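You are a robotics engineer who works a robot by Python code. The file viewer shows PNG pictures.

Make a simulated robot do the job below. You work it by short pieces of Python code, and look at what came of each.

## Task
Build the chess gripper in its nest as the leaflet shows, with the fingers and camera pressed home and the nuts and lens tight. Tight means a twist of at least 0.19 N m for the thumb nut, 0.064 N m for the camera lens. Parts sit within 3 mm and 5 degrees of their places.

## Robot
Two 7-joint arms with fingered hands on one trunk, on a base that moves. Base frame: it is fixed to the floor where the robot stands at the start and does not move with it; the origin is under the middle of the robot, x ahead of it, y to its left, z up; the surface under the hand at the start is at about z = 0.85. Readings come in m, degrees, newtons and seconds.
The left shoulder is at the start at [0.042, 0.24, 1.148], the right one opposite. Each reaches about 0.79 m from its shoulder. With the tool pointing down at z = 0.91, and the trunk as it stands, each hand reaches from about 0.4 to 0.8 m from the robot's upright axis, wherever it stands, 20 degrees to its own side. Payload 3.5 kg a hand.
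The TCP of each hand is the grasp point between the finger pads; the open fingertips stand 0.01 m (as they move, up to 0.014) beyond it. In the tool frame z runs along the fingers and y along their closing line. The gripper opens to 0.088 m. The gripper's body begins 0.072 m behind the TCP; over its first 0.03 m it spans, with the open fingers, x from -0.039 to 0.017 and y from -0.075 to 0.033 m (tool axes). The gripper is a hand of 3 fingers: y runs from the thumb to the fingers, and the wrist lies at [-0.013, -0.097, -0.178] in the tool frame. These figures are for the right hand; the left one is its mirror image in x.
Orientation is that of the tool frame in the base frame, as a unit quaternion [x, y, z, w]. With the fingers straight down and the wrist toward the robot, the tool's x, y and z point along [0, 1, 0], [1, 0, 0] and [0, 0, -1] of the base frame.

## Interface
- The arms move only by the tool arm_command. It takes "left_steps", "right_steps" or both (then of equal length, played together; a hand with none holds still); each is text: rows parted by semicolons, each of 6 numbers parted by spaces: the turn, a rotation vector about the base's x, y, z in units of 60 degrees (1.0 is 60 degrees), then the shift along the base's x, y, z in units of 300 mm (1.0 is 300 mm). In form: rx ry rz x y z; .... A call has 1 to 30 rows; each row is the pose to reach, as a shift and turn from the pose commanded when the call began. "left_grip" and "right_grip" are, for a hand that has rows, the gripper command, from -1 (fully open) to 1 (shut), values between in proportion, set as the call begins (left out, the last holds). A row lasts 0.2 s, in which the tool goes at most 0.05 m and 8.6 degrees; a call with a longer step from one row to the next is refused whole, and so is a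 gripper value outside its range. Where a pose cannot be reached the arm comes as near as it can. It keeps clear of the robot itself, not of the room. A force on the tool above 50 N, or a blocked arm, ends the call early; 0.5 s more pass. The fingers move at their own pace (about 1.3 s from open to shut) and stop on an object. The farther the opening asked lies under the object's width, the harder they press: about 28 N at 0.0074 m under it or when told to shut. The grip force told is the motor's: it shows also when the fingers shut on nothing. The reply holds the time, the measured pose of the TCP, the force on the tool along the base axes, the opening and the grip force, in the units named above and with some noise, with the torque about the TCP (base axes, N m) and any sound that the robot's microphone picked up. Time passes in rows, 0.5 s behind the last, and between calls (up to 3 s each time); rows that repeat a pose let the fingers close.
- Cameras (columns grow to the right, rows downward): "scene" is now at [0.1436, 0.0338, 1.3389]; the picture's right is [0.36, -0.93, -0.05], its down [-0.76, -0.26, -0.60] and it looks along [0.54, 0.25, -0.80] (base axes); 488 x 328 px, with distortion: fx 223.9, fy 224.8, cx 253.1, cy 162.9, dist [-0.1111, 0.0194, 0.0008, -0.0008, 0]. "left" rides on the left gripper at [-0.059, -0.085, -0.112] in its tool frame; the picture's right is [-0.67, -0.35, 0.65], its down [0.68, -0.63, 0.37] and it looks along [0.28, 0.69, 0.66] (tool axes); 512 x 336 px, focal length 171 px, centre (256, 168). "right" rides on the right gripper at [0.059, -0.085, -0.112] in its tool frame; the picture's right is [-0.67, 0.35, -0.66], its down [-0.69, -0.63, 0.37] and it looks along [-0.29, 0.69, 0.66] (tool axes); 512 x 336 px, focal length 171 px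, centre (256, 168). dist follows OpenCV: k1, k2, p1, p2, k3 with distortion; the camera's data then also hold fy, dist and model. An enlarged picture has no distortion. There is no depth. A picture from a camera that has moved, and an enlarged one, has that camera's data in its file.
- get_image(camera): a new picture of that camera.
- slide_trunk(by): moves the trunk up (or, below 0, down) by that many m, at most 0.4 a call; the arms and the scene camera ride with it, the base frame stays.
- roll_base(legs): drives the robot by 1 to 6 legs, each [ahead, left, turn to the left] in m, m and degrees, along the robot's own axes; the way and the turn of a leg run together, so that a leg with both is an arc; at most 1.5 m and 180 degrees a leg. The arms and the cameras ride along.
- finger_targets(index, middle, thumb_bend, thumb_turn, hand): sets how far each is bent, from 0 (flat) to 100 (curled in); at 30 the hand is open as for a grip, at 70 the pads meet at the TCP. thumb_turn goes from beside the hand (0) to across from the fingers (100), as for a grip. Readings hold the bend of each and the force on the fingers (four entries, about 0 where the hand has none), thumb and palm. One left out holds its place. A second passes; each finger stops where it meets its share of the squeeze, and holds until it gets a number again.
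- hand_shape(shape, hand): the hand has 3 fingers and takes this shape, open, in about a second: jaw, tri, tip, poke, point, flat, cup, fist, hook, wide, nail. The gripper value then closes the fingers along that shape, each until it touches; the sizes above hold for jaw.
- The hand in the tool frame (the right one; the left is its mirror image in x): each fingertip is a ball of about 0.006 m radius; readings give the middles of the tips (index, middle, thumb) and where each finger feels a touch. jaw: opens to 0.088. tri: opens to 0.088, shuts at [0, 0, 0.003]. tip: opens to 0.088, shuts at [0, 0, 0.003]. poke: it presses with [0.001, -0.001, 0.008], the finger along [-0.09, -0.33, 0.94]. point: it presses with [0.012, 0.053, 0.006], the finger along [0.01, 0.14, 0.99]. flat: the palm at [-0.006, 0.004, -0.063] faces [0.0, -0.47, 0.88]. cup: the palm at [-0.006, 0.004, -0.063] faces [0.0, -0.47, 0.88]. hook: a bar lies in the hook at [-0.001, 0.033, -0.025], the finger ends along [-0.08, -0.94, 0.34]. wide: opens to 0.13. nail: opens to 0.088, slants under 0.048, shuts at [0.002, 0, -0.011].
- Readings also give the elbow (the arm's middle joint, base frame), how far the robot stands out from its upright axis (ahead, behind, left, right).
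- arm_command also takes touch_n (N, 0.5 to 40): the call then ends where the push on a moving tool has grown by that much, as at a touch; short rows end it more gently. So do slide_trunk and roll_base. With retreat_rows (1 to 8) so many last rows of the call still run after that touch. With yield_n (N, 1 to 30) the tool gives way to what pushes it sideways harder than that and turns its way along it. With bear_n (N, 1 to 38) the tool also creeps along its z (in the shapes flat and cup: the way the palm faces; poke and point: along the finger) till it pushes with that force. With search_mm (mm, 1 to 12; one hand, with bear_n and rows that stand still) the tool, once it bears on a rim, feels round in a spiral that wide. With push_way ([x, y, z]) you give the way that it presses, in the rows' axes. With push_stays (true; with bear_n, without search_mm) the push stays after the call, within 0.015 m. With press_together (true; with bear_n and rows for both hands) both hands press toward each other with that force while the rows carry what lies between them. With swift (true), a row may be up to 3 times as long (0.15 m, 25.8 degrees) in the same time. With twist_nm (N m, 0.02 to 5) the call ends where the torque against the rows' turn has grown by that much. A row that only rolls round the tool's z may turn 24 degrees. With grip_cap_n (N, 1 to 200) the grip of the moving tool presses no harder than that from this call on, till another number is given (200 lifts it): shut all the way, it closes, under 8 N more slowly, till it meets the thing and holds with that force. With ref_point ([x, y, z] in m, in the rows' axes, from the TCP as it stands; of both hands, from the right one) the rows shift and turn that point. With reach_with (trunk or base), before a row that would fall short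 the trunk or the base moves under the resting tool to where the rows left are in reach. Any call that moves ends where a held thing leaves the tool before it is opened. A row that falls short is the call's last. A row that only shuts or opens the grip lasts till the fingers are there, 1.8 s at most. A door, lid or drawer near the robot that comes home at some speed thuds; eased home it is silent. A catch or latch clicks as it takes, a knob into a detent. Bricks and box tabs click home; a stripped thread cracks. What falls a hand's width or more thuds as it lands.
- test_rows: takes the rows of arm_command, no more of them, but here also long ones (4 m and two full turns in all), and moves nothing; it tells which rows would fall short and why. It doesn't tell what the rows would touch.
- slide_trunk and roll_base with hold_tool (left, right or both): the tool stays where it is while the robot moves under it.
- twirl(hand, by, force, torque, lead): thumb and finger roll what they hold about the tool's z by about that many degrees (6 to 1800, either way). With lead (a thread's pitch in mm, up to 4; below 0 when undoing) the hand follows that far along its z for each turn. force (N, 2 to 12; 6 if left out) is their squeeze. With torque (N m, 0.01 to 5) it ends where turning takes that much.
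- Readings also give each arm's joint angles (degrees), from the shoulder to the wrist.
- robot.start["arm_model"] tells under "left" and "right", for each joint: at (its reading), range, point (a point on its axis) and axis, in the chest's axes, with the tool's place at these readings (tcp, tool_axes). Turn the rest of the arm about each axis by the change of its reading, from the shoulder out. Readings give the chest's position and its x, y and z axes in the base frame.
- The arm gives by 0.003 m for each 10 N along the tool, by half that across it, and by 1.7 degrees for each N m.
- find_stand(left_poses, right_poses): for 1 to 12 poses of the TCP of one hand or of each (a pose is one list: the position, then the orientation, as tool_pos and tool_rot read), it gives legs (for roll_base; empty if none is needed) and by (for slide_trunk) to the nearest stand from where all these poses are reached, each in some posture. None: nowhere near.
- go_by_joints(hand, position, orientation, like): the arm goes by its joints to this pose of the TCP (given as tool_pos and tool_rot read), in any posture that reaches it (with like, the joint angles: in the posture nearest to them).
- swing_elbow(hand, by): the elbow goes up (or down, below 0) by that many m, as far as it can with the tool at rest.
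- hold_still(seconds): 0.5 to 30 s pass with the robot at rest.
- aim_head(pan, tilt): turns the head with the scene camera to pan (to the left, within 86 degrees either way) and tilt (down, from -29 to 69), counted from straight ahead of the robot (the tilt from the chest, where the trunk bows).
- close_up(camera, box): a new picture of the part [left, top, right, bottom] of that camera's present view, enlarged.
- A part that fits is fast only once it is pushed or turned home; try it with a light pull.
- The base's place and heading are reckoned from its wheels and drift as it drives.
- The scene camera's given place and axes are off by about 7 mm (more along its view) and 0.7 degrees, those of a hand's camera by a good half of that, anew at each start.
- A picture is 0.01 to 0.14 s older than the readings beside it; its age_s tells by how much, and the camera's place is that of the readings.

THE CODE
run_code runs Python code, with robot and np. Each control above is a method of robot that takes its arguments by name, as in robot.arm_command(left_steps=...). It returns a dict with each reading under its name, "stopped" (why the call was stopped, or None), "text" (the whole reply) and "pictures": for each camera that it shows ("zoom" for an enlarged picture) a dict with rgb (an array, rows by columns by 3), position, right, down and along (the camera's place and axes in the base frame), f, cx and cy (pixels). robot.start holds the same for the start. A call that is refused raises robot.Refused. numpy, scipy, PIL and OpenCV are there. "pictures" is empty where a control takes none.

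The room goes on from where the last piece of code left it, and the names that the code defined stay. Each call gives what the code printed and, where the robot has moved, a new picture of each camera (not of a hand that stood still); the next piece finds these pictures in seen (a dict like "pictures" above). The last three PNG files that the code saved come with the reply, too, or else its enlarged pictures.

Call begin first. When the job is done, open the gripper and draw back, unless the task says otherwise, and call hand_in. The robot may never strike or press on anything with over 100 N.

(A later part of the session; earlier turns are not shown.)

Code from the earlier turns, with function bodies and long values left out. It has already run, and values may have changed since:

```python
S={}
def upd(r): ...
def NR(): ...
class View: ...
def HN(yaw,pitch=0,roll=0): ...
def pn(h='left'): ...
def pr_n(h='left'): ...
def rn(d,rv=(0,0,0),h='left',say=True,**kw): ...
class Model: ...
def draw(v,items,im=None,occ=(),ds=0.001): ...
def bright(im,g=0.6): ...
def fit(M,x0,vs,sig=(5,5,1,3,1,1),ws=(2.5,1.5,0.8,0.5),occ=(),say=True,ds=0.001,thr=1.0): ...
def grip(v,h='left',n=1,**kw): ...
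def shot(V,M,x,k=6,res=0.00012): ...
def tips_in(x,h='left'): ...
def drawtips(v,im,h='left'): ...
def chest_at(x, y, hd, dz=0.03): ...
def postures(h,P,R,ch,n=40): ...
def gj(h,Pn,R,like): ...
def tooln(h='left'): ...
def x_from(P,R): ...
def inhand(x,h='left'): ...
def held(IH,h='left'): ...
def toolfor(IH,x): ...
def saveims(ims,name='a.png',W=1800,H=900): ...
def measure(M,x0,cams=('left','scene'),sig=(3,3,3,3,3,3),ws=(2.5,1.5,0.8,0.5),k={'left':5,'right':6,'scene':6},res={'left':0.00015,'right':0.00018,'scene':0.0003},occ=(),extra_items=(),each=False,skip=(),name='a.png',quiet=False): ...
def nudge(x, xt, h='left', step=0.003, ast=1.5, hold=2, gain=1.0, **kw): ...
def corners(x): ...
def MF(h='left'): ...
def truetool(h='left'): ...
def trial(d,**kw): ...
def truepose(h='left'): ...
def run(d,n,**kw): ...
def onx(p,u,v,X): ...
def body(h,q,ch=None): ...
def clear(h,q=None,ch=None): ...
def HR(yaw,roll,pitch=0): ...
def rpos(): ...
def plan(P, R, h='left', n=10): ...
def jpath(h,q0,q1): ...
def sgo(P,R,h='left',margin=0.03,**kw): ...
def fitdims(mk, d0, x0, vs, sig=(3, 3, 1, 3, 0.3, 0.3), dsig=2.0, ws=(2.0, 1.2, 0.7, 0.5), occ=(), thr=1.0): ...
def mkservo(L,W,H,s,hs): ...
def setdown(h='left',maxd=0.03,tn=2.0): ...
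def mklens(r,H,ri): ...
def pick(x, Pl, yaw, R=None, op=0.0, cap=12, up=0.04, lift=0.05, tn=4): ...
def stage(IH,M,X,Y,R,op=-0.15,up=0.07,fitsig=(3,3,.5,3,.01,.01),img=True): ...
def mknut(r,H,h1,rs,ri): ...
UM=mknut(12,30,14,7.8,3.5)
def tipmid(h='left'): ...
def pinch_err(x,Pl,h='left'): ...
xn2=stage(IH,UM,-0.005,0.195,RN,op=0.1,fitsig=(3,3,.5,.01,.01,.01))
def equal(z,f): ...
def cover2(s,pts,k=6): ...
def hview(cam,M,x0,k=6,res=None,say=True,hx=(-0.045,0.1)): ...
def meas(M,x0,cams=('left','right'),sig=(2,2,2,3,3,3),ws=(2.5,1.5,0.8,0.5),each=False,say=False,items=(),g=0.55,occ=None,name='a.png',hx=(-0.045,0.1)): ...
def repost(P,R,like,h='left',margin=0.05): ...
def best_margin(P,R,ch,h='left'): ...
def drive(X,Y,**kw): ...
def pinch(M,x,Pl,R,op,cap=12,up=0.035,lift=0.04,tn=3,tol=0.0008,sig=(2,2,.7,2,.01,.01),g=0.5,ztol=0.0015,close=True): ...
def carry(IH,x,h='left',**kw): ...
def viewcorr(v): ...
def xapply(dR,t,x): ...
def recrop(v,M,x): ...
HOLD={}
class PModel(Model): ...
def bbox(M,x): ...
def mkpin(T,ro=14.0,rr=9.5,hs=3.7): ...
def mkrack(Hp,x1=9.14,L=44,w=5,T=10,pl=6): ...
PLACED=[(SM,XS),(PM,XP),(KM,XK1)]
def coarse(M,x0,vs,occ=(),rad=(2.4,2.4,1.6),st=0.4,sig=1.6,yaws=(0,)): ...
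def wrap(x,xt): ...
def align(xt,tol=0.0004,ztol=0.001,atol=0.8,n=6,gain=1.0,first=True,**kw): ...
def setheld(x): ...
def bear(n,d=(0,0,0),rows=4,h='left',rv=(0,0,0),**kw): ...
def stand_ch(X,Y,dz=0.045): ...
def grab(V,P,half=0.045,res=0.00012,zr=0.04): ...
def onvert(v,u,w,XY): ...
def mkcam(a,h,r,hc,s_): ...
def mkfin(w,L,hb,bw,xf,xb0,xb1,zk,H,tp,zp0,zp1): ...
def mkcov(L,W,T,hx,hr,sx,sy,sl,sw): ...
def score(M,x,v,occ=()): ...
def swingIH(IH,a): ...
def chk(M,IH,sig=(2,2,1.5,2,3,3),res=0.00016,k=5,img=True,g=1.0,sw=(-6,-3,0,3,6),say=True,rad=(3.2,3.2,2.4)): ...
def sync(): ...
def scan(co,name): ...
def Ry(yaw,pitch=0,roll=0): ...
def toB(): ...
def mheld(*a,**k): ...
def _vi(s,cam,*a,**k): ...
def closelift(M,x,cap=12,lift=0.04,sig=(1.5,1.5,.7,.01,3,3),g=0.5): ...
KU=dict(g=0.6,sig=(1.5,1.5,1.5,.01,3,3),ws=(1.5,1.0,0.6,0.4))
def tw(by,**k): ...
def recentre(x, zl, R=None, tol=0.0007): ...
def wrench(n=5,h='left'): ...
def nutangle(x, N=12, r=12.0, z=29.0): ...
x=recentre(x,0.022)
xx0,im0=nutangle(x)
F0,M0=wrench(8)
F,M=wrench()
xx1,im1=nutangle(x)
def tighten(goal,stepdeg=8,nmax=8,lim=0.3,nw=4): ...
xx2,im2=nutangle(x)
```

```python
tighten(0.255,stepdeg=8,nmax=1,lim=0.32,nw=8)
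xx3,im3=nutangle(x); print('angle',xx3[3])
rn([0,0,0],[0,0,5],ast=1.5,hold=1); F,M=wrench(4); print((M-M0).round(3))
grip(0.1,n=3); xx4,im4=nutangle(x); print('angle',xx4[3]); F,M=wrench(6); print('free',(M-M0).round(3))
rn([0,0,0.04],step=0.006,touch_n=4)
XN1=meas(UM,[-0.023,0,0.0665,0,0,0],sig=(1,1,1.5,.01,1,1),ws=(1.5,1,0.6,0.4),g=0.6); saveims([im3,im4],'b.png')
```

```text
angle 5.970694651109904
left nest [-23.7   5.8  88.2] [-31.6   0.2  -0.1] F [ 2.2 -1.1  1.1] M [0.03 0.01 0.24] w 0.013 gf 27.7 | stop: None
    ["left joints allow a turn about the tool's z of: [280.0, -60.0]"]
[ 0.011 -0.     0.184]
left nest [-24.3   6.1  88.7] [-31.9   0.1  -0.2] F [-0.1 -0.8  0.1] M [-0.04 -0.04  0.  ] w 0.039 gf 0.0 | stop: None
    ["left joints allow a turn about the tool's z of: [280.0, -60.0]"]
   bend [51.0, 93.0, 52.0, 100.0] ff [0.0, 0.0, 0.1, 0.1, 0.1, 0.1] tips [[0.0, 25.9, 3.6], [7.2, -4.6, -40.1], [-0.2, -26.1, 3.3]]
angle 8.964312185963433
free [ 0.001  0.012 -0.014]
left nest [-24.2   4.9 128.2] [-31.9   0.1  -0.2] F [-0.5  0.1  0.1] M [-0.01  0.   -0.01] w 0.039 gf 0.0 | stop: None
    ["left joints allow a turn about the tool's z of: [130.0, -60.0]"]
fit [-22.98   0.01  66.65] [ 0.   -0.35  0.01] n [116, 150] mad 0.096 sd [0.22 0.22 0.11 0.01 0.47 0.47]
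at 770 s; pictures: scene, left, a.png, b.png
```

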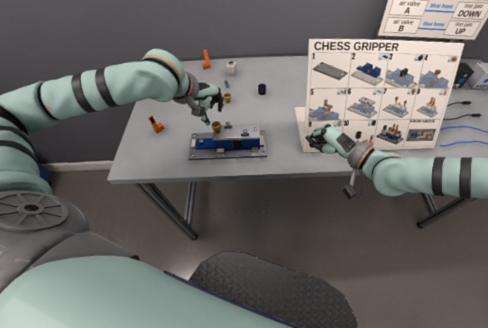

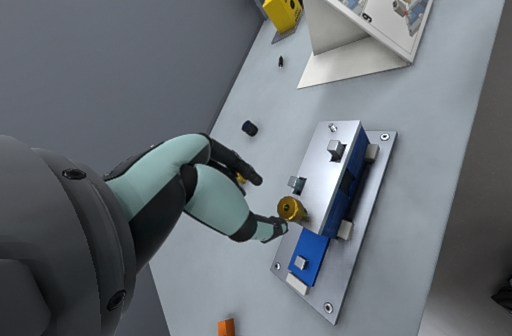

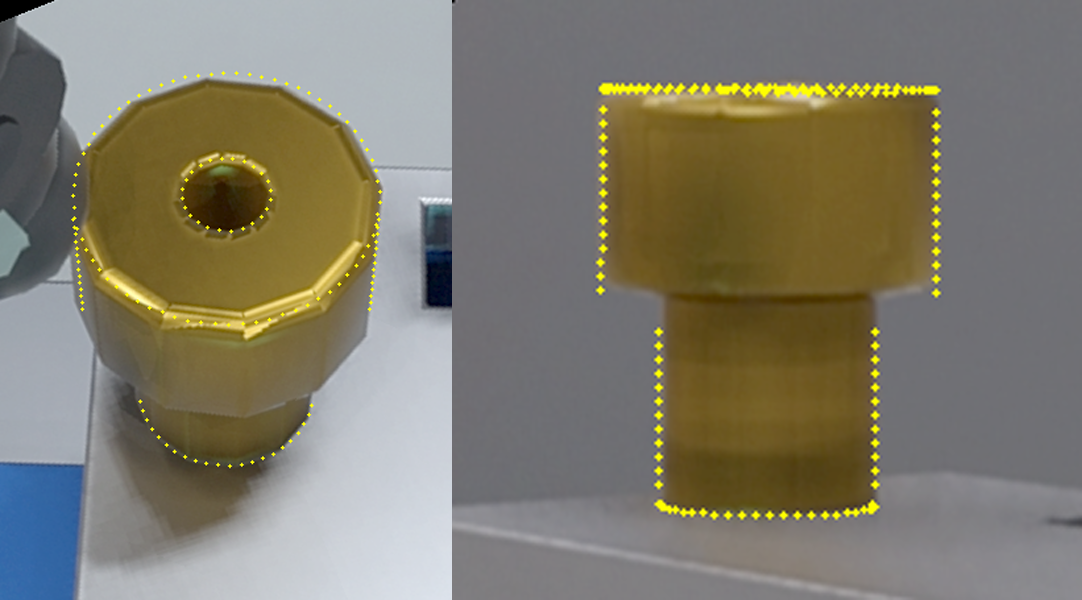

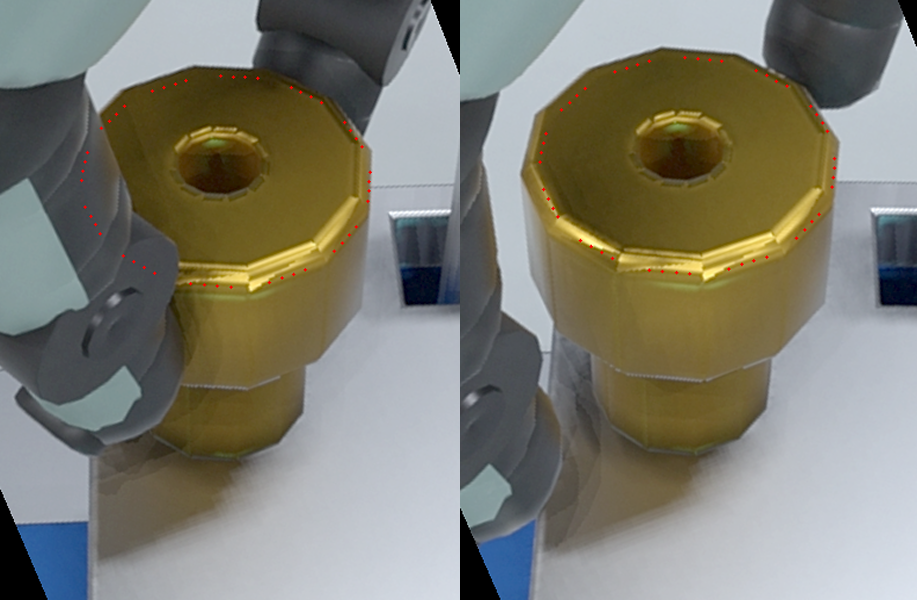

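```python
PLACED.append((UM,XN1)); print(xn2)
sgo([-0.015,0.10,0.15],HN(0),step=0.025)
sgo([xn2[0],xn2[1],0.085],HN(0),step=0.02,hold=2,grip=0.12)
V=View('left',fix=False); v=shot(V,UM,xn2,6,0.0001)
x=coarse(UM,xn2,[v],(),(6,6,0.4),st=0.4,sig=5); x=fit(UM,x,[v],sig=(2,2,.5,.01,.01,.01))
x=pinch(UM,x,[0,0,0.023],HN(0),op=0.12,sig=(2,2,.7,.01,.01,.01),close=False,tol=0.0006); print(tips_in(x))
```

```text
[-0.0054718   0.19467094  0.00000247 -0.09772214  0.0000102   0.00000275]
left nest [-15.6  98.5 150. ] [ 0.3 -0.1  0.2] F [-0.1  0.2 -1.3] M [-0.01  0.   -0.01] w 0.039 gf 0.0 | stop: None
   q [58.5, 66.0, -47.5, 106.4, 78.3, -100.7, 102.7] {'upper': 0.249, 'fore': 0.223, 'wrist': 0.207, 'hand': 0.183, 'cam': 0.175}
left nest [ -5.1 198.4  83.8] [ 0.1 -0.   0.3] F [-0.7 -0.5  0. ] M [0.03 0.01 0.  ] w 0.038 gf 0.1 | stop: None
   q [60.4, 51.7, -49.2, 74.7, 65.2, -81.5, 80.6] {'upper': 0.212, 'fore': 0.18, 'wrist': 0.158, 'hand': 0.118, 'cam': 0.14}
fit [ -5.99 198.22  -0.05] [-0.1 -0.   0. ] n [134] mad 0.164 sd [0.22 0.27 0.48 0.01 0.01 0.01]
left nest [ -7.8 200.6  59.6] [ 0.1  0.4 -0.3] F [ 0.6 -0.2  0.9] M [-0.01  0.    0.01] w 0.038 gf 0.0 | stop: None
   q [58.4, 50.5, -49.7, 72.8, 62.0, -77.2, 79.7] {'upper': 0.2, 'fore': 0.182, 'wrist': 0.132, 'hand': 0.093, 'cam': 0.145}
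fit [ -7.74 197.97  -0.21] [-0.1 -0.  -0. ] n [122] mad 0.196 sd [0.32 0.48 0.85 0.01 0.01 0.01]
err tool [1.1 2.2 1.1]
err tool [0.3 0.  1.8]
err tool [ 0.6 -0.3 -0.1]
[[0.5, 26.1, 21.1], [-6.8, -3.6, 65.5], [0.8, -24.8, 22.0]]
at 778 s; pictures: scene, left, a.png
```

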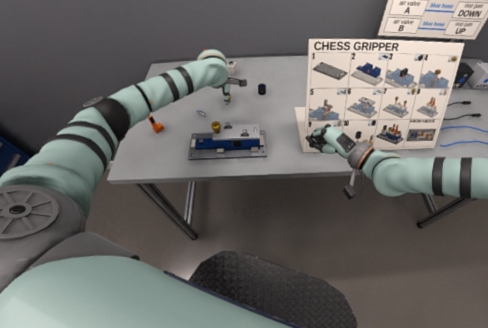

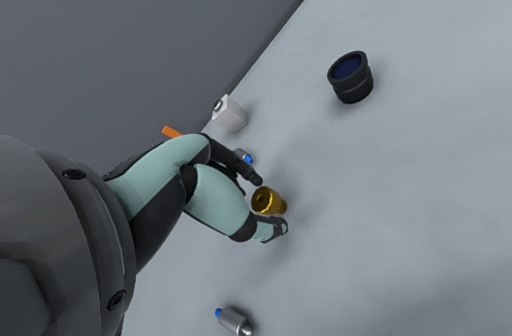

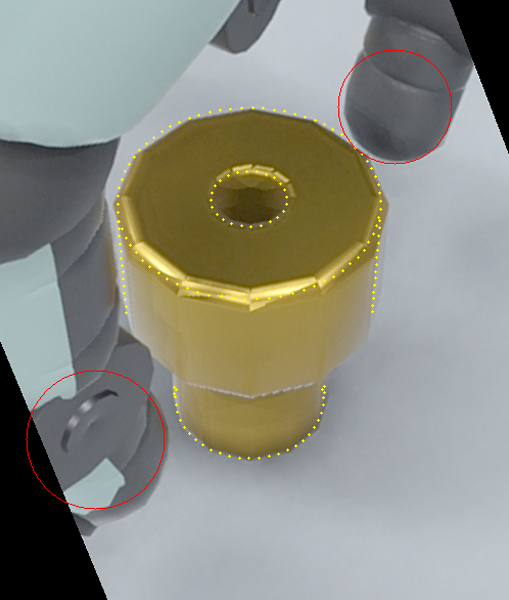

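```python
IH=closelift(UM,x)
sgo([0.05,0.13,0.135],HN(0),step=0.02)
TN2=np.array([0.0832,0.0001,0.079,held(IH)[3],0,0])
carry(IH,TN2+[0,0,0.025,0,0,0],step=0.015); carry(IH,TN2+[0,0,0.005,0,0,0],step=0.005,hold=2,touch_n=3)
x=mheld(say=True,**KU)
x=align([0.0832,0.0001,0.0785,x[3],0,0],tol=0.0006,ztol=0.001,atol=1.5,n=4,**KU)
```

```text
left nest [ -7.8 201.3  23.1] [ 0.1  0.4 -0.3] F [ 0.5 -0.2 -1.2] M [0.02 0.   0.02] w 0.0169 gf 11.9 | stop: None
    ["left joints allow a turn about the tool's z of: [70.0, -60.0]"]
   bend [64.0, 99.0, 60.0, 100.0] ff [11.1, 0.1, 0.0, 0.0, 11.2, 0.0] tips [[-1.3, 12.1, 3.0], [7.8, -3.0, -46.7], [0.3, -17.7, 2.1]]
[[-0.0012, 0.0093, 0.0035], None, [0.0015, -0.0142, 0.0026]]
fit [ -7.32 197.69  -0.67] [-0.1  -0.22 -0.12] n [116] mad 0.204 sd [0.31 0.42 0.38 0.01 0.73 0.63]
left nest [ -7.8 199.   64.2] [ 0.1  0.4 -0.3] F [ 0.2 -0.3 -0.9] M [ 0.04 -0.01  0.04] w 0.0164 gf 12.2 | stop: None
    ["left joints allow a turn about the tool's z of: [80.0, -70.0]"]
[[-0.0007, 0.0082, 0.0035], None, [-0.0026, -0.0144, 0.0035]] [ 0.1  0.1 -0.4]
fit [ -5.89 196.1   38.91] [ 0.03 -0.41 -1.63] n [119] mad 0.199 sd [0.37 0.52 0.61 0.01 0.99 0.73]
in hand [-0.9 -1.9 25.5]
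left nest [ 49.  130.5 134.1] [0.1 0.1 0.3] F [ 1.   0.1 -0.2] M [-0.02 -0.   -0.03] w 0.0161 gf 12.2 | stop: None
   q [63.4, 51.9, -49.4, 91.9, 72.5, -101.4, 100.0] {'upper': 0.226, 'fore': 0.151, 'wrist': 0.137, 'hand': 0.141, 'cam': 0.102}
left nest [ 82.8   1.6 129.5] [-0.4  0.7  1.2] F [ 0.2  0.2 -0.6] M [ 0.01  0.01 -0.03] w 0.0161 gf 11.6 | stop: None
   q [63.9, 50.9, -56.7, 117.0, 82.8, -124.9, 133.4] {'upper': 0.222, 'fore': 0.198, 'wrist': 0.156, 'hand': 0.114, 'cam': 0.163}
left nest [ 83.6   2.9 109.9] [0.  0.5 1.3] F [ 0.3  0.4 -1.1] M [ 0.02 -0.01  0.  ] w 0.0161 gf 12.1 | stop: None
   q [61.8, 49.9, -57.7, 115.9, 79.1, -123.0, 132.6] {'upper': 0.21, 'fore': 0.188, 'wrist': 0.149, 'hand': 0.112, 'cam': 0.153}
  left n 3 housing at [-0.5   0.74  0.07] [-0.36 -0.01  0.03]
  right n 0 housing at [-2.32  3.62 -1.01] [-0.19  0.02 -0.03]
fit [82.64 -1.38 86.53] [ 0.35 -0.74  1.37] n [106, 84] mad 0.109 sd [0.28 0.31 0.18 0.01 0.76 0.65]
fit [83.12 -0.48 78.16] [ 0.39 -1.01  0.33] n [111, 82] mad 0.112 sd [0.26 0.32 0.18 0.01 0.76 0.63]
F [ 0.1  0.4 -0.9]
at 789 s; pictures: scene, left, b.png, a.png
```

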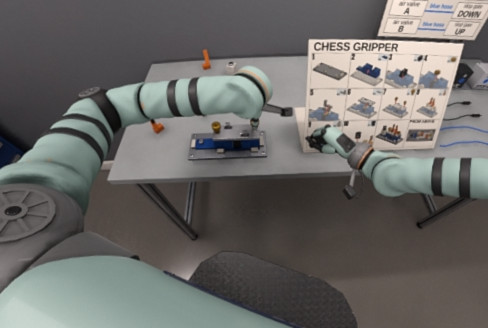

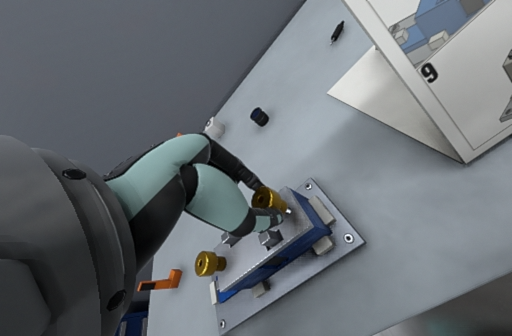

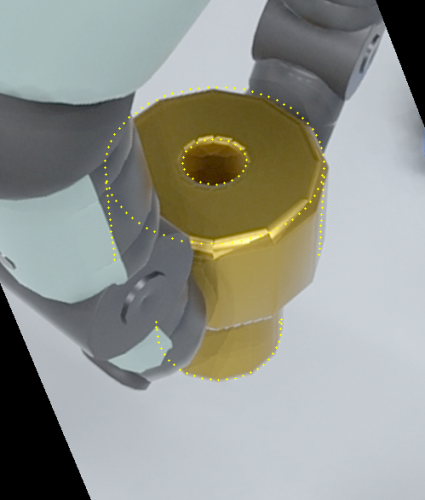

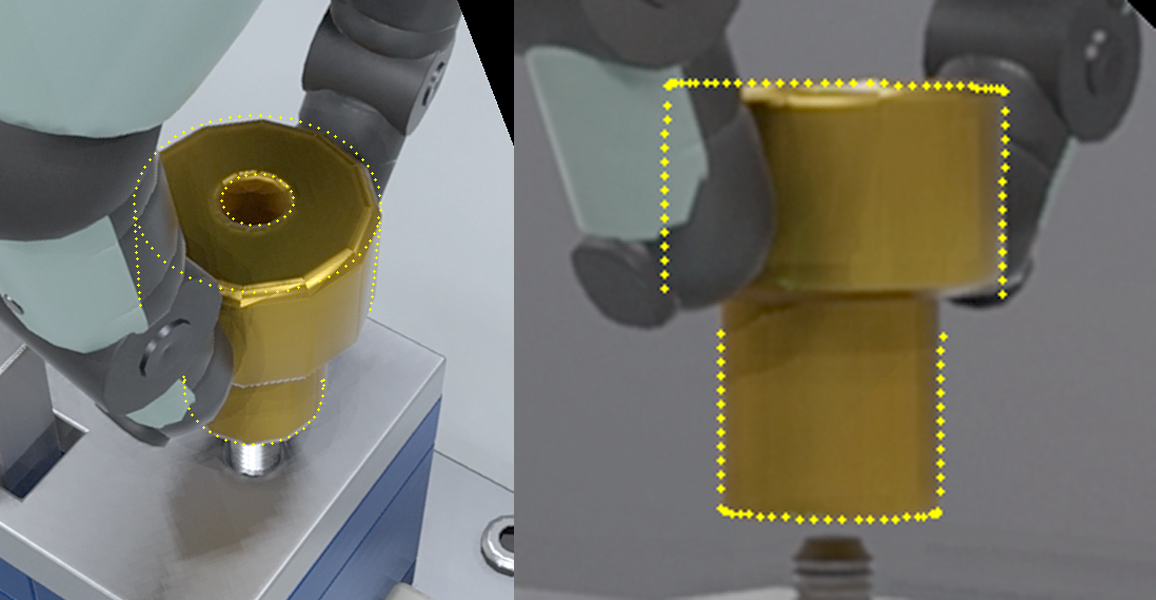

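```python
r=bear(2,rows=16,d=(0,0.0003,0)); pr_n(); print(MF())
x=mheld(**KU)
if x[2]<0.0715:
    r=tw(360,force=6,torque=0.1,lead=1.0)
    x=meas(UM,[0.083,0,0.0695,0,0,0],sig=(1,1,1.5,.01,1,1),ws=(1.5,1,0.6,0.4),g=0.6)
```

```text
left nest [82.6  4.7 93.9] [ 0.3  0.7 -0.4] F [-0.6  0.4  2.1] M [0.   0.03 0.02] w 0.016 gf 12.2 | stop: None
[-0.2 -0.2  0.4]
fit [83.31 -0.47 70.12] [ 0.42 -1.14 -0.04] n [106, 102] mad 0.143 sd [0.26 0.3  0.17 0.01 0.72 0.6 ]
['fingers rolled: 359.0', 'strokes: 12'] None None
left nest [83.5  4.8 93.5] [ 0.3  0.7 -0.4] F [-0.2  0.3  0.4] M [ 0.03 -0.    0.01] w 0.0251 gf 0.1 | stop: None
fit [83.29 -0.07 68.76] [ 0.   -0.42  0.07] n [129, 129] mad 0.142 sd [0.22 0.26 0.12 0.01 0.5  0.49]
at 816 s; pictures: scene, left, a.png
```

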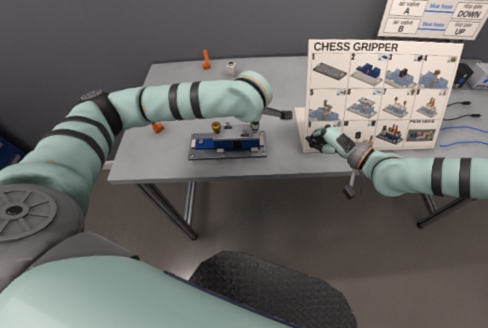

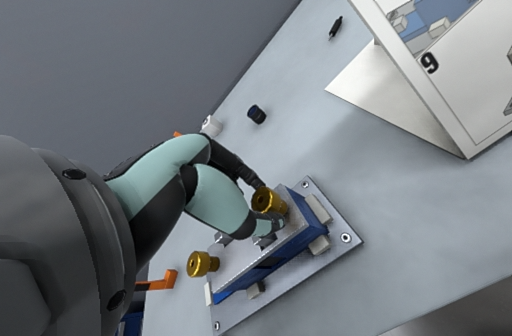

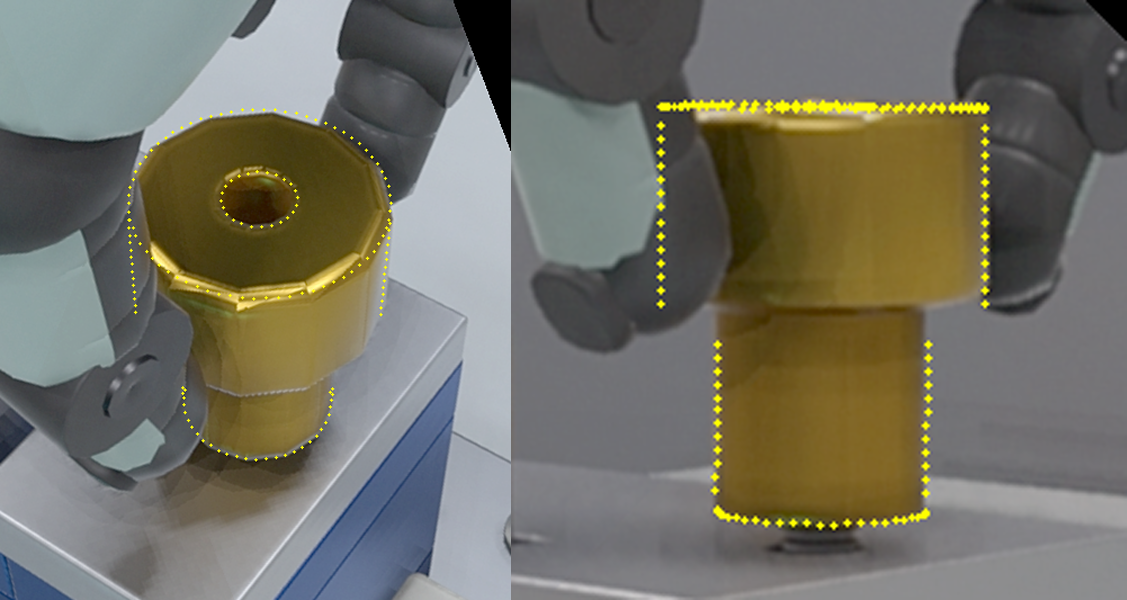

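```python
grip(0.25,n=2)
x=recentre(x,0.024,HN(14))
r=tw(900,force=6,torque=0.1,lead=1.0)
x=meas(UM,[0.083,0,0.0668,0,0,0],sig=(1,1,1.5,.01,1,1),ws=(1.5,1,0.6,0.4),g=0.6)
```

```text
left nest [83.5  4.8 93.5] [ 0.1  0.7 -0.4] F [ 0.2 -0.5  0.3] M [-0.01  0.   -0.03] w 0.0311 gf 0.0 | stop: None
    ["left joints allow a turn about the tool's z of: [190.0, -20.0]"]
   bend [55.0, 93.0, 56.0, 100.0] ff [0.1, 0.0, 0.0, 0.0, 0.1, 0.0] tips [[-0.2, 22.3, 3.4], [9.0, -2.8, -39.6], [0.2, -23.1, 2.7]]
err tool [ 0.3 -0.9 -1.4]
err tool [ 0.6 -0.3 -1. ]
['fingers rolled: 898.0', 'strokes: 27'] None None
left nest [82.7  4.8 91.3] [14.1 -0.1  0.1] F [ 0.2 -1.1 -0.6] M [-0.   -0.03  0.  ] w 0.0295 gf 0.1 | stop: None
fit [83.16  0.05 66.09] [-0.   -0.44  0.01] n [109, 96] mad 0.157 sd [0.36 0.38 0.16 0.01 0.63 0.62]
at 874 s; pictures: scene, left, a.png
```

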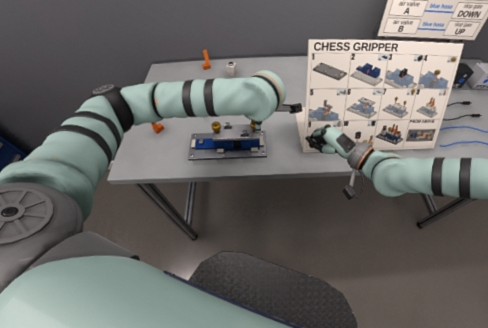

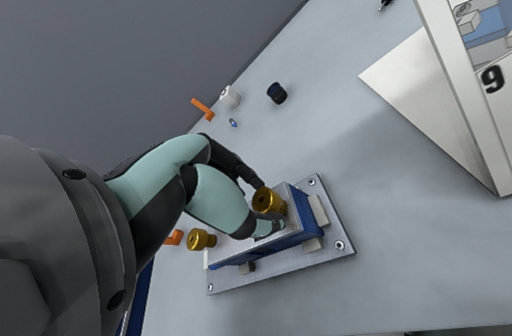

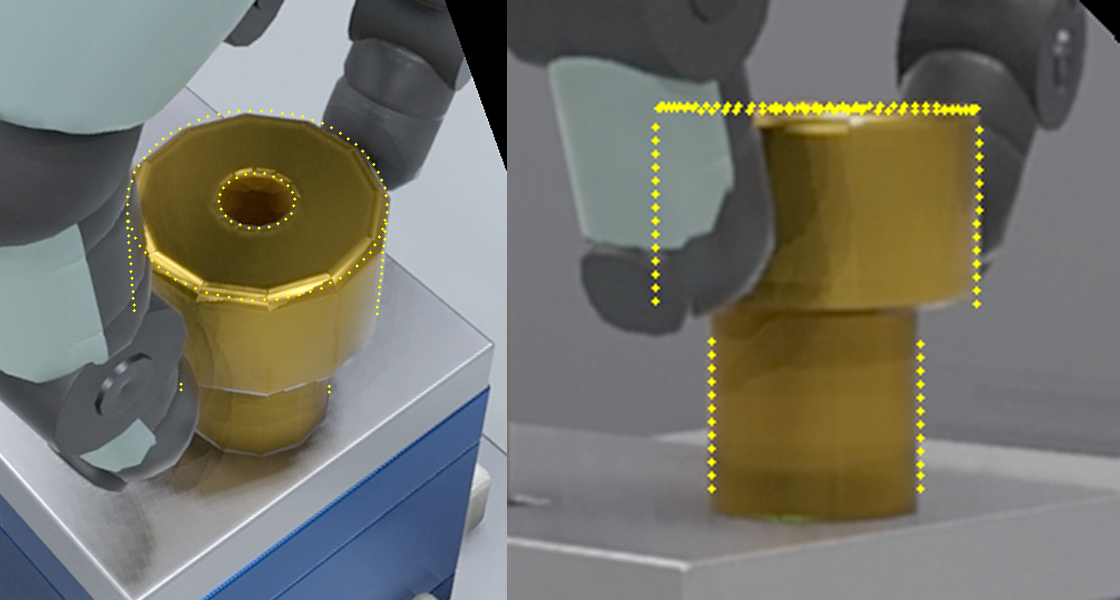

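```python
r=tw(150,force=6,torque=0.12,lead=1.0)
x=meas(UM,[0.083,0,0.0664,0,0,0],sig=(1,1,1.5,.01,1,1),ws=(1.5,1,0.6,0.4),g=0.6)
```

```text
['fingers rolled: 150.0', 'strokes: 5'] None None
left nest [84.9  0.5 91.8] [-56.2  -0.3   0.3] F [-0.4 -0.3 -1. ] M [0.01 0.01 0.02] w 0.0253 gf 0.1 | stop: None
fit [83.41 -0.3  65.93] [ 0.   -0.1  -0.15] n [73, 116] mad 0.112 sd [0.27 0.3  0.13 0.01 0.58 0.58]
at 901 s; pictures: scene, left, a.png
```

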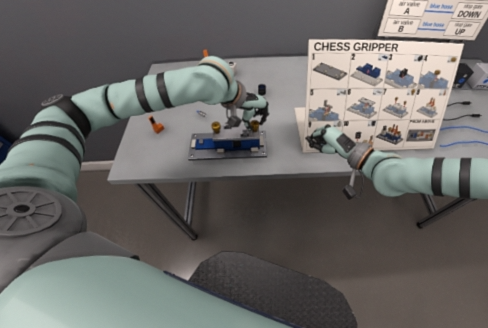

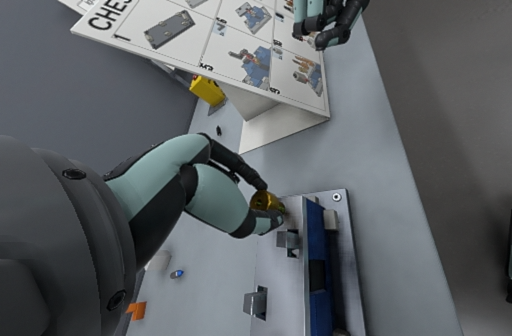

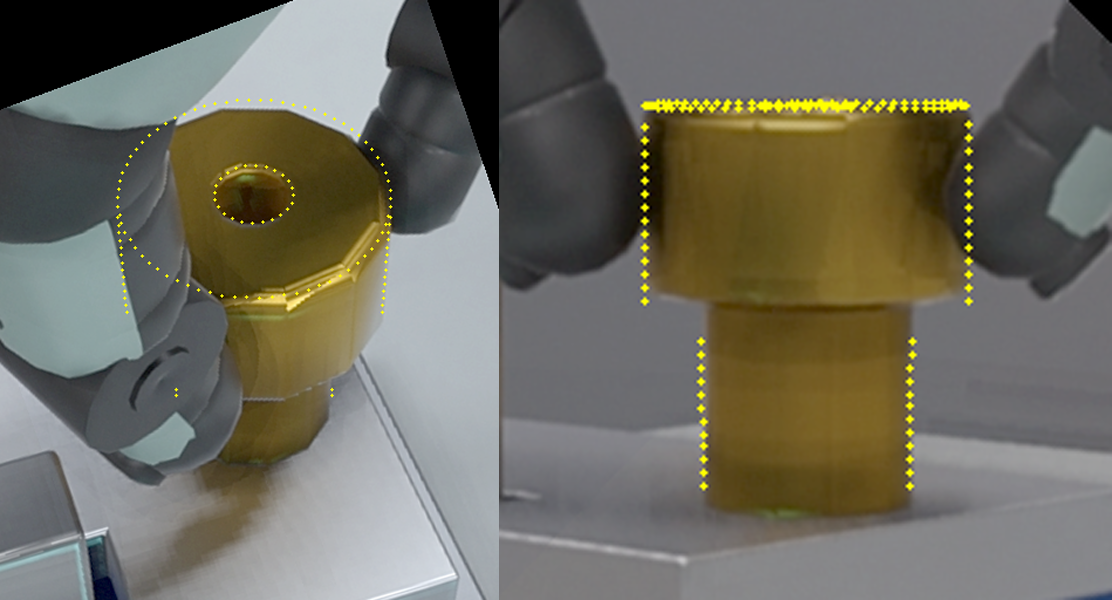

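```python
print(r['text'][-300:])
rn([0,0,0.025],step=0.005,touch_n=4); grip(0.15,n=2)
sgo([0.0832,0.001,0.117],HN(14),step=0.01,ast=5,hold=1)
x=pinch(UM,np.array([0.0832,0,0.0662,0,0,0]),[0,0,0.023],HN(14),op=0.15,up=0.025,sig=(2,2,.7,.01,.01,.01),close=False,tol=0.0007)
F0,M0=wrench(8); print(F0.round(2),M0.round(3)); xx0,im0=nutangle(x); print(xx0[3])
grip(1,n=6,grip_cap_n=200)
tighten(0.24,nmax=4)
xx2,im2=nutangle(x); print('angle',xx2[3]); saveims([im0,im2])
```

```text
up): [-0.274, 0.18]
robot x, y, heading: [-0.2008, -0.072, 0.1]
stands out: [0.533, 0.26, 0.528, 0.446]
chest position: [-0.2049, -0.0738, 1.1987]
chest axes: [[0.9959, -0.0001, -0.0906], [0.0001, 1.0, -0.0005], [0.0906, 0.0005, 0.9959]]
head pan, tilt: [20.0, 52.0]
fingers rolled: 150.0
strokes: 5
left nest [ 86.   -0.4 115.6] [-56.2  -0.3   0.3] F [ 0.4  0.4 -0.6] M [-0.01  0.03 -0.04] w 0.0276 gf 0.1 | stop: None
    ["left joints allow a turn about the tool's z of: [120.0, -80.0]"]
left nest [ 86.   -0.5 115.9] [-56.2  -0.3   0.3] F [-0.6 -0.6 -0.6] M [ 0.02 -0.01 -0.01] w 0.0382 gf 0.0 | stop: None
    ["left joints allow a turn about the tool's z of: [120.0, -80.0]"]
   bend [53.0, 93.0, 54.0, 100.0] ff [0.0, 0.1, 0.0, 0.0, 0.0, 0.0] tips [[-0.5, 24.9, 3.0], [7.6, -2.6, -40.0], [-0.4, -24.5, 2.4]]
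left nest [ 82.8   2.1 117.8] [13.9 -0.1 -0.3] F [-0.6  0.1  0.7] M [-0.01 -0.01  0.  ] w 0.0382 gf 0.1 | stop: None
   q [69.5, 49.5, -64.6, 113.6, 90.5, -130.7, 154.2] {'upper': 0.239, 'fore': 0.181, 'wrist': 0.145, 'hand': 0.119, 'cam': 0.138}
left nest [ 82.1   0.6 116.1] [13.9  0.1  0.5] F [ 0.4 -0.1 -0.7] M [ 0.02 -0.02 -0.02] w 0.0382 gf 0.0 | stop: None
   q [69.8, 49.2, -65.1, 113.3, 90.8, -131.1, 154.5] {'upper': 0.239, 'fore': 0.18, 'wrist': 0.144, 'hand': 0.118, 'cam': 0.137}
fit [83.41  2.59 66.02] [-0. -0. -0.] n [140] mad 0.165 sd [0.43 0.41 0.77 0.01 0.01 0.01]
err tool [ 0.2 -0.1  0.1]
[0.2  0.37 0.18] [-0.001  0.004 -0.004]
23.958592393571884
left nest [82.1  5.2 91. ] [13.9  0.1  0.3] F [-1.  -0.5  0.3] M [-0.    0.02  0.09] w 0.0175 gf 27.7 | stop: None
    ["left joints allow a turn about the tool's z of: [200.0, -10.0]"]
   bend [63.0, 99.0, 61.0, 100.0] ff [24.7, 0.0, 0.0, 0.1, 25.3, 0.0] tips [[0.7, 13.7, 3.5], [7.0, -3.3, -46.8], [-2.7, -14.6, 1.4]]
yaw 6.1 F [6.6 0.4 0. ] Mz 0.081 [23.2, 0.1, 0.0, 0.1, 24.6, 0.0] [[0.4, 13.7, 2.9], [-1.1, -14.8, 1.9]] None None
yaw -1.7 F [ 5.5 -0.8  0. ] Mz 0.119 [23.4, 0.0, 0.0, 0.1, 25.6, 0.0] [[-1.1, 13.1, 2.9], [-1.4, -14.1, 2.5]] None None
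yaw -9.9 F [ 7.5 -0.3  0. ] Mz 0.169 [23.4, 0.0, 0.1, 0.0, 25.2, 0.0] [[-2.1, 11.5, 2.7], [-2.2, -13.4, 1.0]] None None
yaw -17.7 F [ 7.6  0.4 -0.5] Mz 0.166 [24.6, 0.0, 0.1, 0.0, 24.9, 0.1] [[-2.1, 11.5, 2.7], [-2.2, -13.4, 1.0]] None None
angle 12.005429361549636
at 932 s; pictures: scene, left, a.png
```

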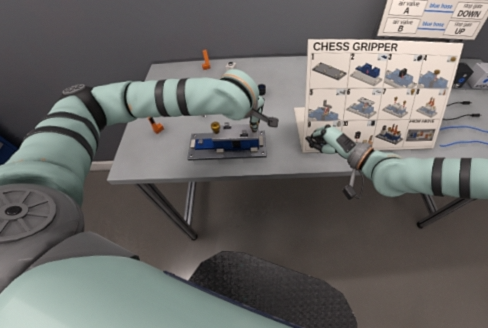

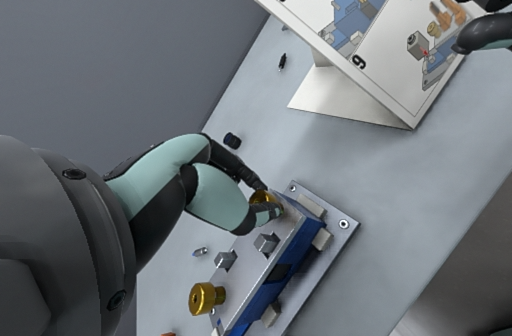

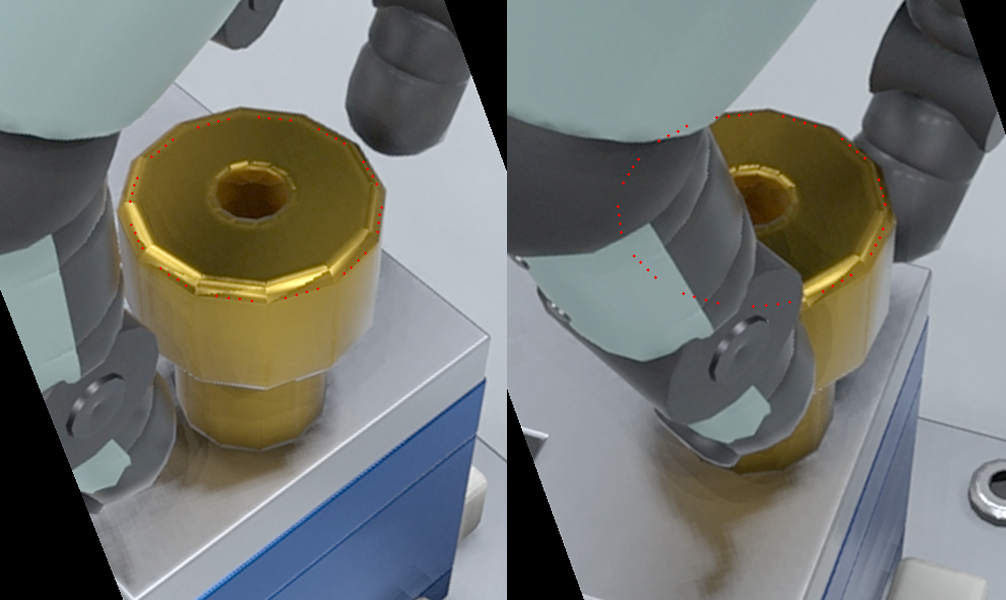

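```python
grip(0.1,n=3); rn([0,0,0.03],step=0.005,touch_n=4)
upd(robot.hand_shape(shape='jaw',hand='left')); grip(0.05,n=3)
sgo([0.0832,0.001,0.12],HN(14),step=0.01,ast=5,hold=1)
x=pinch(UM,np.array([0.0832,0,0.0662,0,0,0]),[0.0012,0.0003,0.023],HN(14),op=0.05,up=0.025,sig=(2,2,.7,.01,.01,.01),close=False,tol=0.0007); print(tips_in(x))
xx0,im0=nutangle(x); print(xx0[3])
```

```text
left nest [86.7  2.1 92.2] [-17.7   0.2   0.5] F [ 0.1 -0.6 -0.5] M [-0.02  0.01  0.  ] w 0.0392 gf 0.0 | stop: None
    ["left joints allow a turn about the tool's z of: [170.0, -40.0]"]
   bend [51.0, 93.0, 51.0, 100.0] ff [0.0, 0.0, 0.0, 0.0, 0.1, 0.0] tips [[0.1, 26.2, 3.9], [7.1, -3.0, -39.6], [-0.6, -27.6, 1.6]]
left nest [ 84.8   2.5 122.2] [-17.7   0.2   0.5] F [ 0.3 -0.3  0.3] M [-0.02 -0.02  0.  ] w 0.0391 gf 0.1 | stop: None
    ["left joints allow a turn about the tool's z of: [160.0, -40.0]"]
left nest [ 84.7   2.5 122.2] [-17.7   0.2   0.5] F [-0.9 -0.5  0.2] M [-0.02  0.02 -0.03] w 0.0412 gf 0.0 | stop: None
    ["left joints allow a turn about the tool's z of: [160.0, -40.0]"]
   bend [51.0, 51.0, 52.0, 100.0] ff [0.0, 0.1, 0.1, 0.0, 0.0, 0.0] tips [[-4.6, 27.1, 2.6], [8.4, 27.1, 3.0], [0.1, -27.2, 3.0]]
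left nest [ 83.1   1.5 118.4] [13.9 -0.  -0.2] F [0.5 0.4 0.6] M [0.   0.   0.02] w 0.0412 gf 0.1 | stop: None
   q [71.8, 50.4, -67.2, 113.8, 90.9, -128.5, 154.3] {'upper': 0.25, 'fore': 0.182, 'wrist': 0.146, 'hand': 0.119, 'cam': 0.139}
left nest [ 84.2   0.4 117.6] [13.9 -0.   0. ] F [-0.7  0.6 -0.2] M [-0.03  0.01 -0.03] w 0.0412 gf 0.0 | stop: None
   q [71.7, 50.1, -67.4, 113.7, 90.7, -128.5, 154.5] {'upper': 0.249, 'fore': 0.181, 'wrist': 0.145, 'hand': 0.118, 'cam': 0.139}
fit [83.47  1.73 65.94] [-0. -0. -0.] n [141] mad 0.217 sd [0.44 0.39 0.79 0.01 0.01 0.01]
err tool [ 0.5 -0.8  0.5]
[[-0.8, 29.6, 23.4], [-13.4, 26.5, 23.0], [7.6, -24.3, 23.0]]
11.97382445999927
at 943 s; pictures: scene, left, a.png
```

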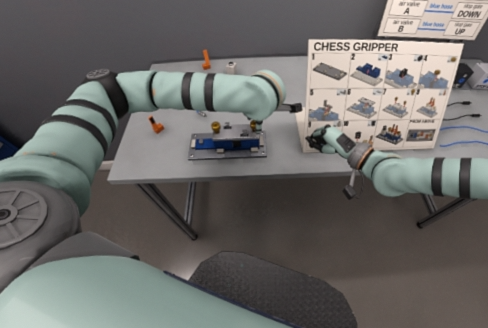

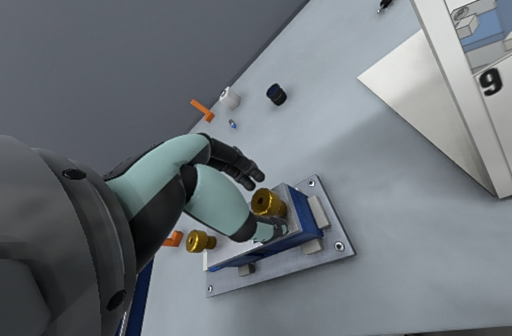

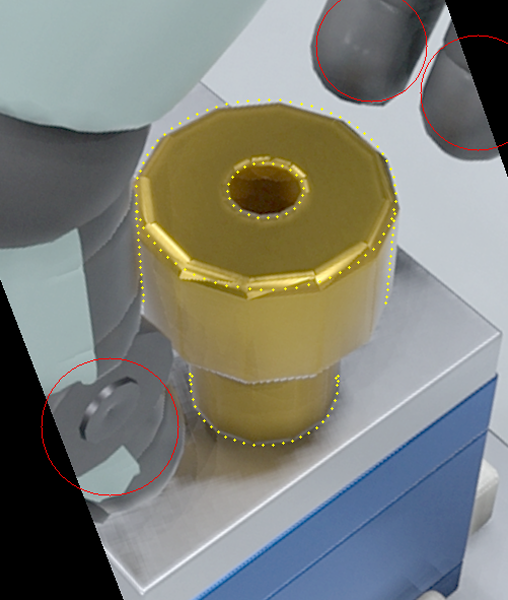

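```python
F0,M0=wrench(8); print(F0.round(2),M0.round(3))
grip(1,n=6,grip_cap_n=200)
tighten(0.24,nmax=4,stepdeg=7)
xx2,im2=nutangle(x); print('angle',xx2[3]); saveims([im0,im2])
```

```text
[0.2  0.11 0.18] [-0.012 -0.002  0.005]
left nest [83.9  3.7 90.4] [13.9 -0.   0. ] F [ 1.9 -2.5 -0.4] M [0.   0.   0.02] w 0.0126 gf 28.2 | stop: None
    ["left joints allow a turn about the tool's z of: [200.0, -10.0]"]
   bend [67.0, 63.0, 62.0, 100.0] ff [13.7, 10.6, 0.0, 0.0, 27.8, 0.0] tips [[-7.8, 10.1, 3.2], [9.5, 13.0, 2.5], [-0.5, -14.7, 1.6]]
yaw 7.0 F [4.2 0.1 0.9] Mz -0.028 [12.9, 10.3, 0.0, 0.0, 26.0, 0.0] [[-8.9, 10.2, 3.1], [-2.0, -15.1, 0.9]] None None
yaw 0.1 F [ 3.8 -0.6  0.3] Mz 0.078 [18.1, 12.3, 0.0, 0.0, 28.5, 0.0] [[-5.9, 10.8, 3.0], [-1.8, -12.8, 2.0]] None None
yaw -6.9 F [ 5.1 -0.7 -0.2] Mz 0.185 [15.6, 13.5, 0.0, 0.0, 30.6, 0.0] [[-6.6, 10.8, 2.5], [-1.0, -14.6, 2.0]] None None
yaw -13.8 F [ 5.1 -2.4 -0. ] Mz 0.235 [14.4, 12.8, 0.0, 0.1, 29.9, 0.1] [[-6.6, 10.8, 2.5], [0.3, -14.7, 1.3]] None None
angle 3.017023291947771
at 965 s; pictures: scene, left, a.png
```

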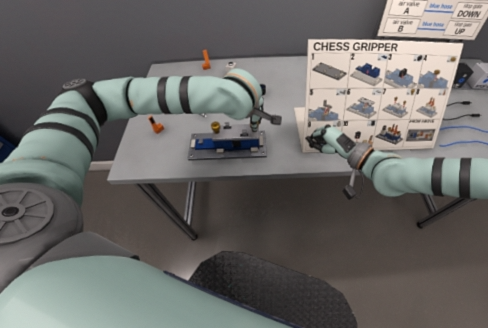

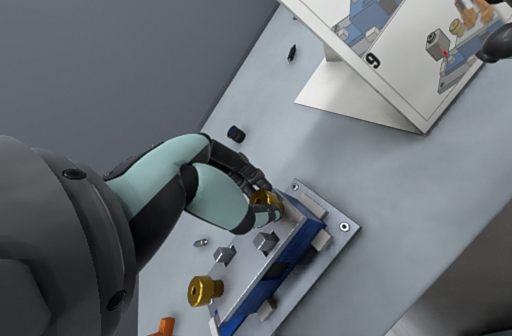

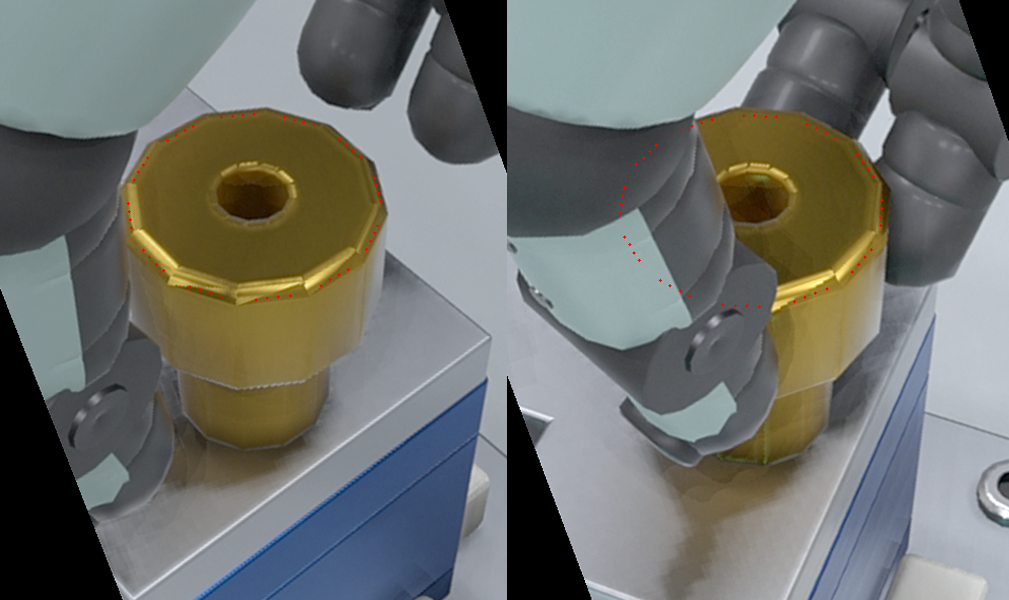

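```python
def axistorque(M_,x,n=8):
    F,M=wrench(n); V=View('left',fix=False); v=shot(V,M_,x,6,0.0001); xx=fit(M_,coarse(M_,x,[v],(),(4,4,1.2),sig=4),[v],sig=(2,2,.7,.01,.01,.01),say=False)
    d=tooln()[0]-xx[:3]; F=F-F0; t=(M-M0)[2]+d[0]*F[1]-d[1]*F[0]; print('yaw',pn()[1][0].round(1),'F',F.round(1),'off',(d[:2]*1e3).round(1),'Mz',(M-M0)[2].round(3),'about axis',t.round(3)); return t
t=axistorque(UM,x)
for i in range(3):
    if t>0.245: break
    r=rn([0,0,0],[0,0,-6],ast=1.5,hold=1,twist_nm=0.1,say=False); print(r['stopped'],r.get('sound')); t=axistorque(UM,x)
xx3,im3=nutangle(x); print('angle',xx3[3]); saveims([im3])
```

```text
yaw -13.9 F [ 4.6 -2.4 -0.2] off [ 4.6 -1.1] Mz 0.232 about axis 0.227
None None
yaw -19.9 F [ 2.6 -3.3 -0.1] off [ 5.1 -2. ] Mz 0.241 about axis 0.23
None None
yaw -26.2 F [ 7.8 -5.1  0.4] off [3.2 1.3] Mz 0.145 about axis 0.119
None None
yaw -32.5 F [ 9.  -4.3  2.1] off [2.6 2.1] Mz -0.123 about axis -0.152
angle 0.025545604754058517
at 985 s; pictures: scene, left, a.png
```

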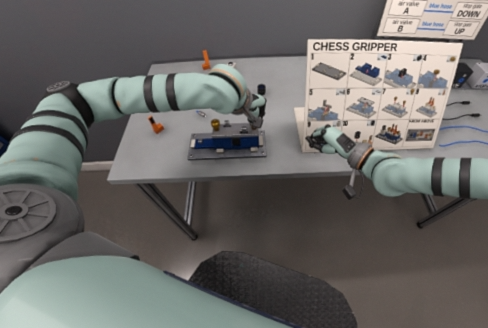

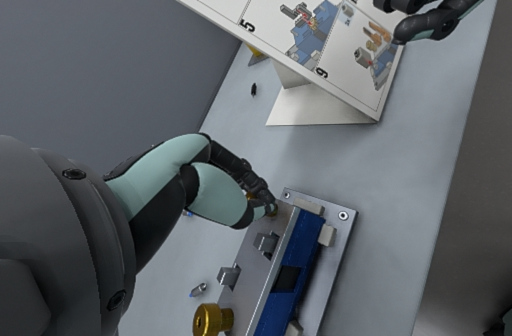

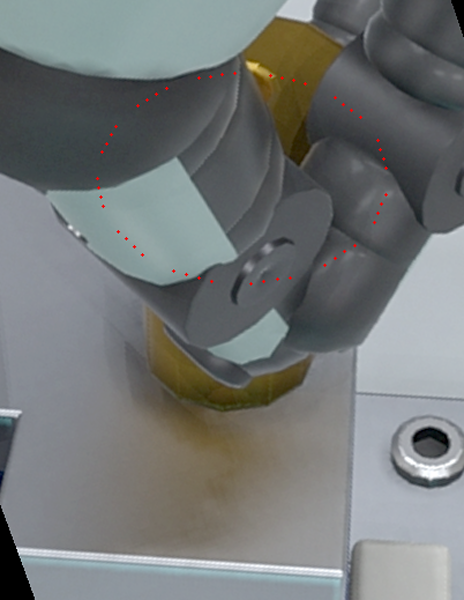

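```python
print(S['left_fingertips'],S['left_finger forces'])
grip(-0.1,n=4); F,M=wrench(3); print(F,M)
rn([0,0,0.03],step=0.004,touch_n=3)
sgo([0.0832,0.001,0.122],HN(0),step=0.01,ast=5,hold=1)
x=meas(UM,[0.083,0,0.0664,0,0,0],sig=(1,1,1.5,.01,1,1),ws=(1.5,1,0.6,0.4),g=0.6,say=True)
xx4,im4=nutangle(x); print('angle',xx4[3]); saveims([im4],'b.png')
```

```text
[[-0.0039, -0.0049, -0.0014], [0.0093, 0.019, 0.0044], [0.0011, -0.0057, 0.0012]] [0.0, 20.8, 0.0, 0.1, 28.3, 0.0]
left nest [87.9  2.4 92.7] [-32.3   0.1  -0.2] F [-1.4  0.   0.8] M [-0.04 -0.01  0.  ] w 0.0492 gf 0.0 | stop: None
    ["left joints allow a turn about the tool's z of: [160.0, -60.0]"]
   bend [48.0, 48.0, 47.0, 100.0] ff [0.0, 0.0, 0.0, 0.0, 0.1, 0.0] tips [[-5.6, 29.8, 3.0], [8.5, 30.3, 3.5], [1.0, -31.1, 3.1]]
[0.05994541 0.33460739 0.43333333] [ 0.00630903 -0.02038999 -0.00333333]
left nest [ 85.1   1.9 122.1] [-32.3   0.1  -0.2] F [-0.3 -0.6  0.6] M [0.01 0.04 0.01] w 0.0492 gf 0.0 | stop: None
    ["left joints allow a turn about the tool's z of: [140.0, -60.0]"]
left nest [ 84.5   3.6 121.7] [ 0.1 -0.   0.4] F [-0.4  0.1 -0.3] M [ 0.01 -0.03  0.  ] w 0.0492 gf 0.1 | stop: None
   q [70.2, 54.3, -66.0, 116.6, 81.7, -115.5, 134.4] {'upper': 0.252, 'fore': 0.193, 'wrist': 0.152, 'hand': 0.113, 'cam': 0.158}
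  left n 3 housing at [-0.86  0.37  0.03] [-0.1  -0.01  0.  ]
  right n 0 housing at [-0.53  4.08 -0.68] [-0.1  -0.01 -0.12]
fit [83.28 -0.1  65.81] [-0.   -0.27 -0.17] n [119, 132] mad 0.14 sd [0.31 0.33 0.13 0.01 0.55 0.58]
angle 0.031031342723079128
at 993 s; pictures: scene, left, a.png, b.png
```

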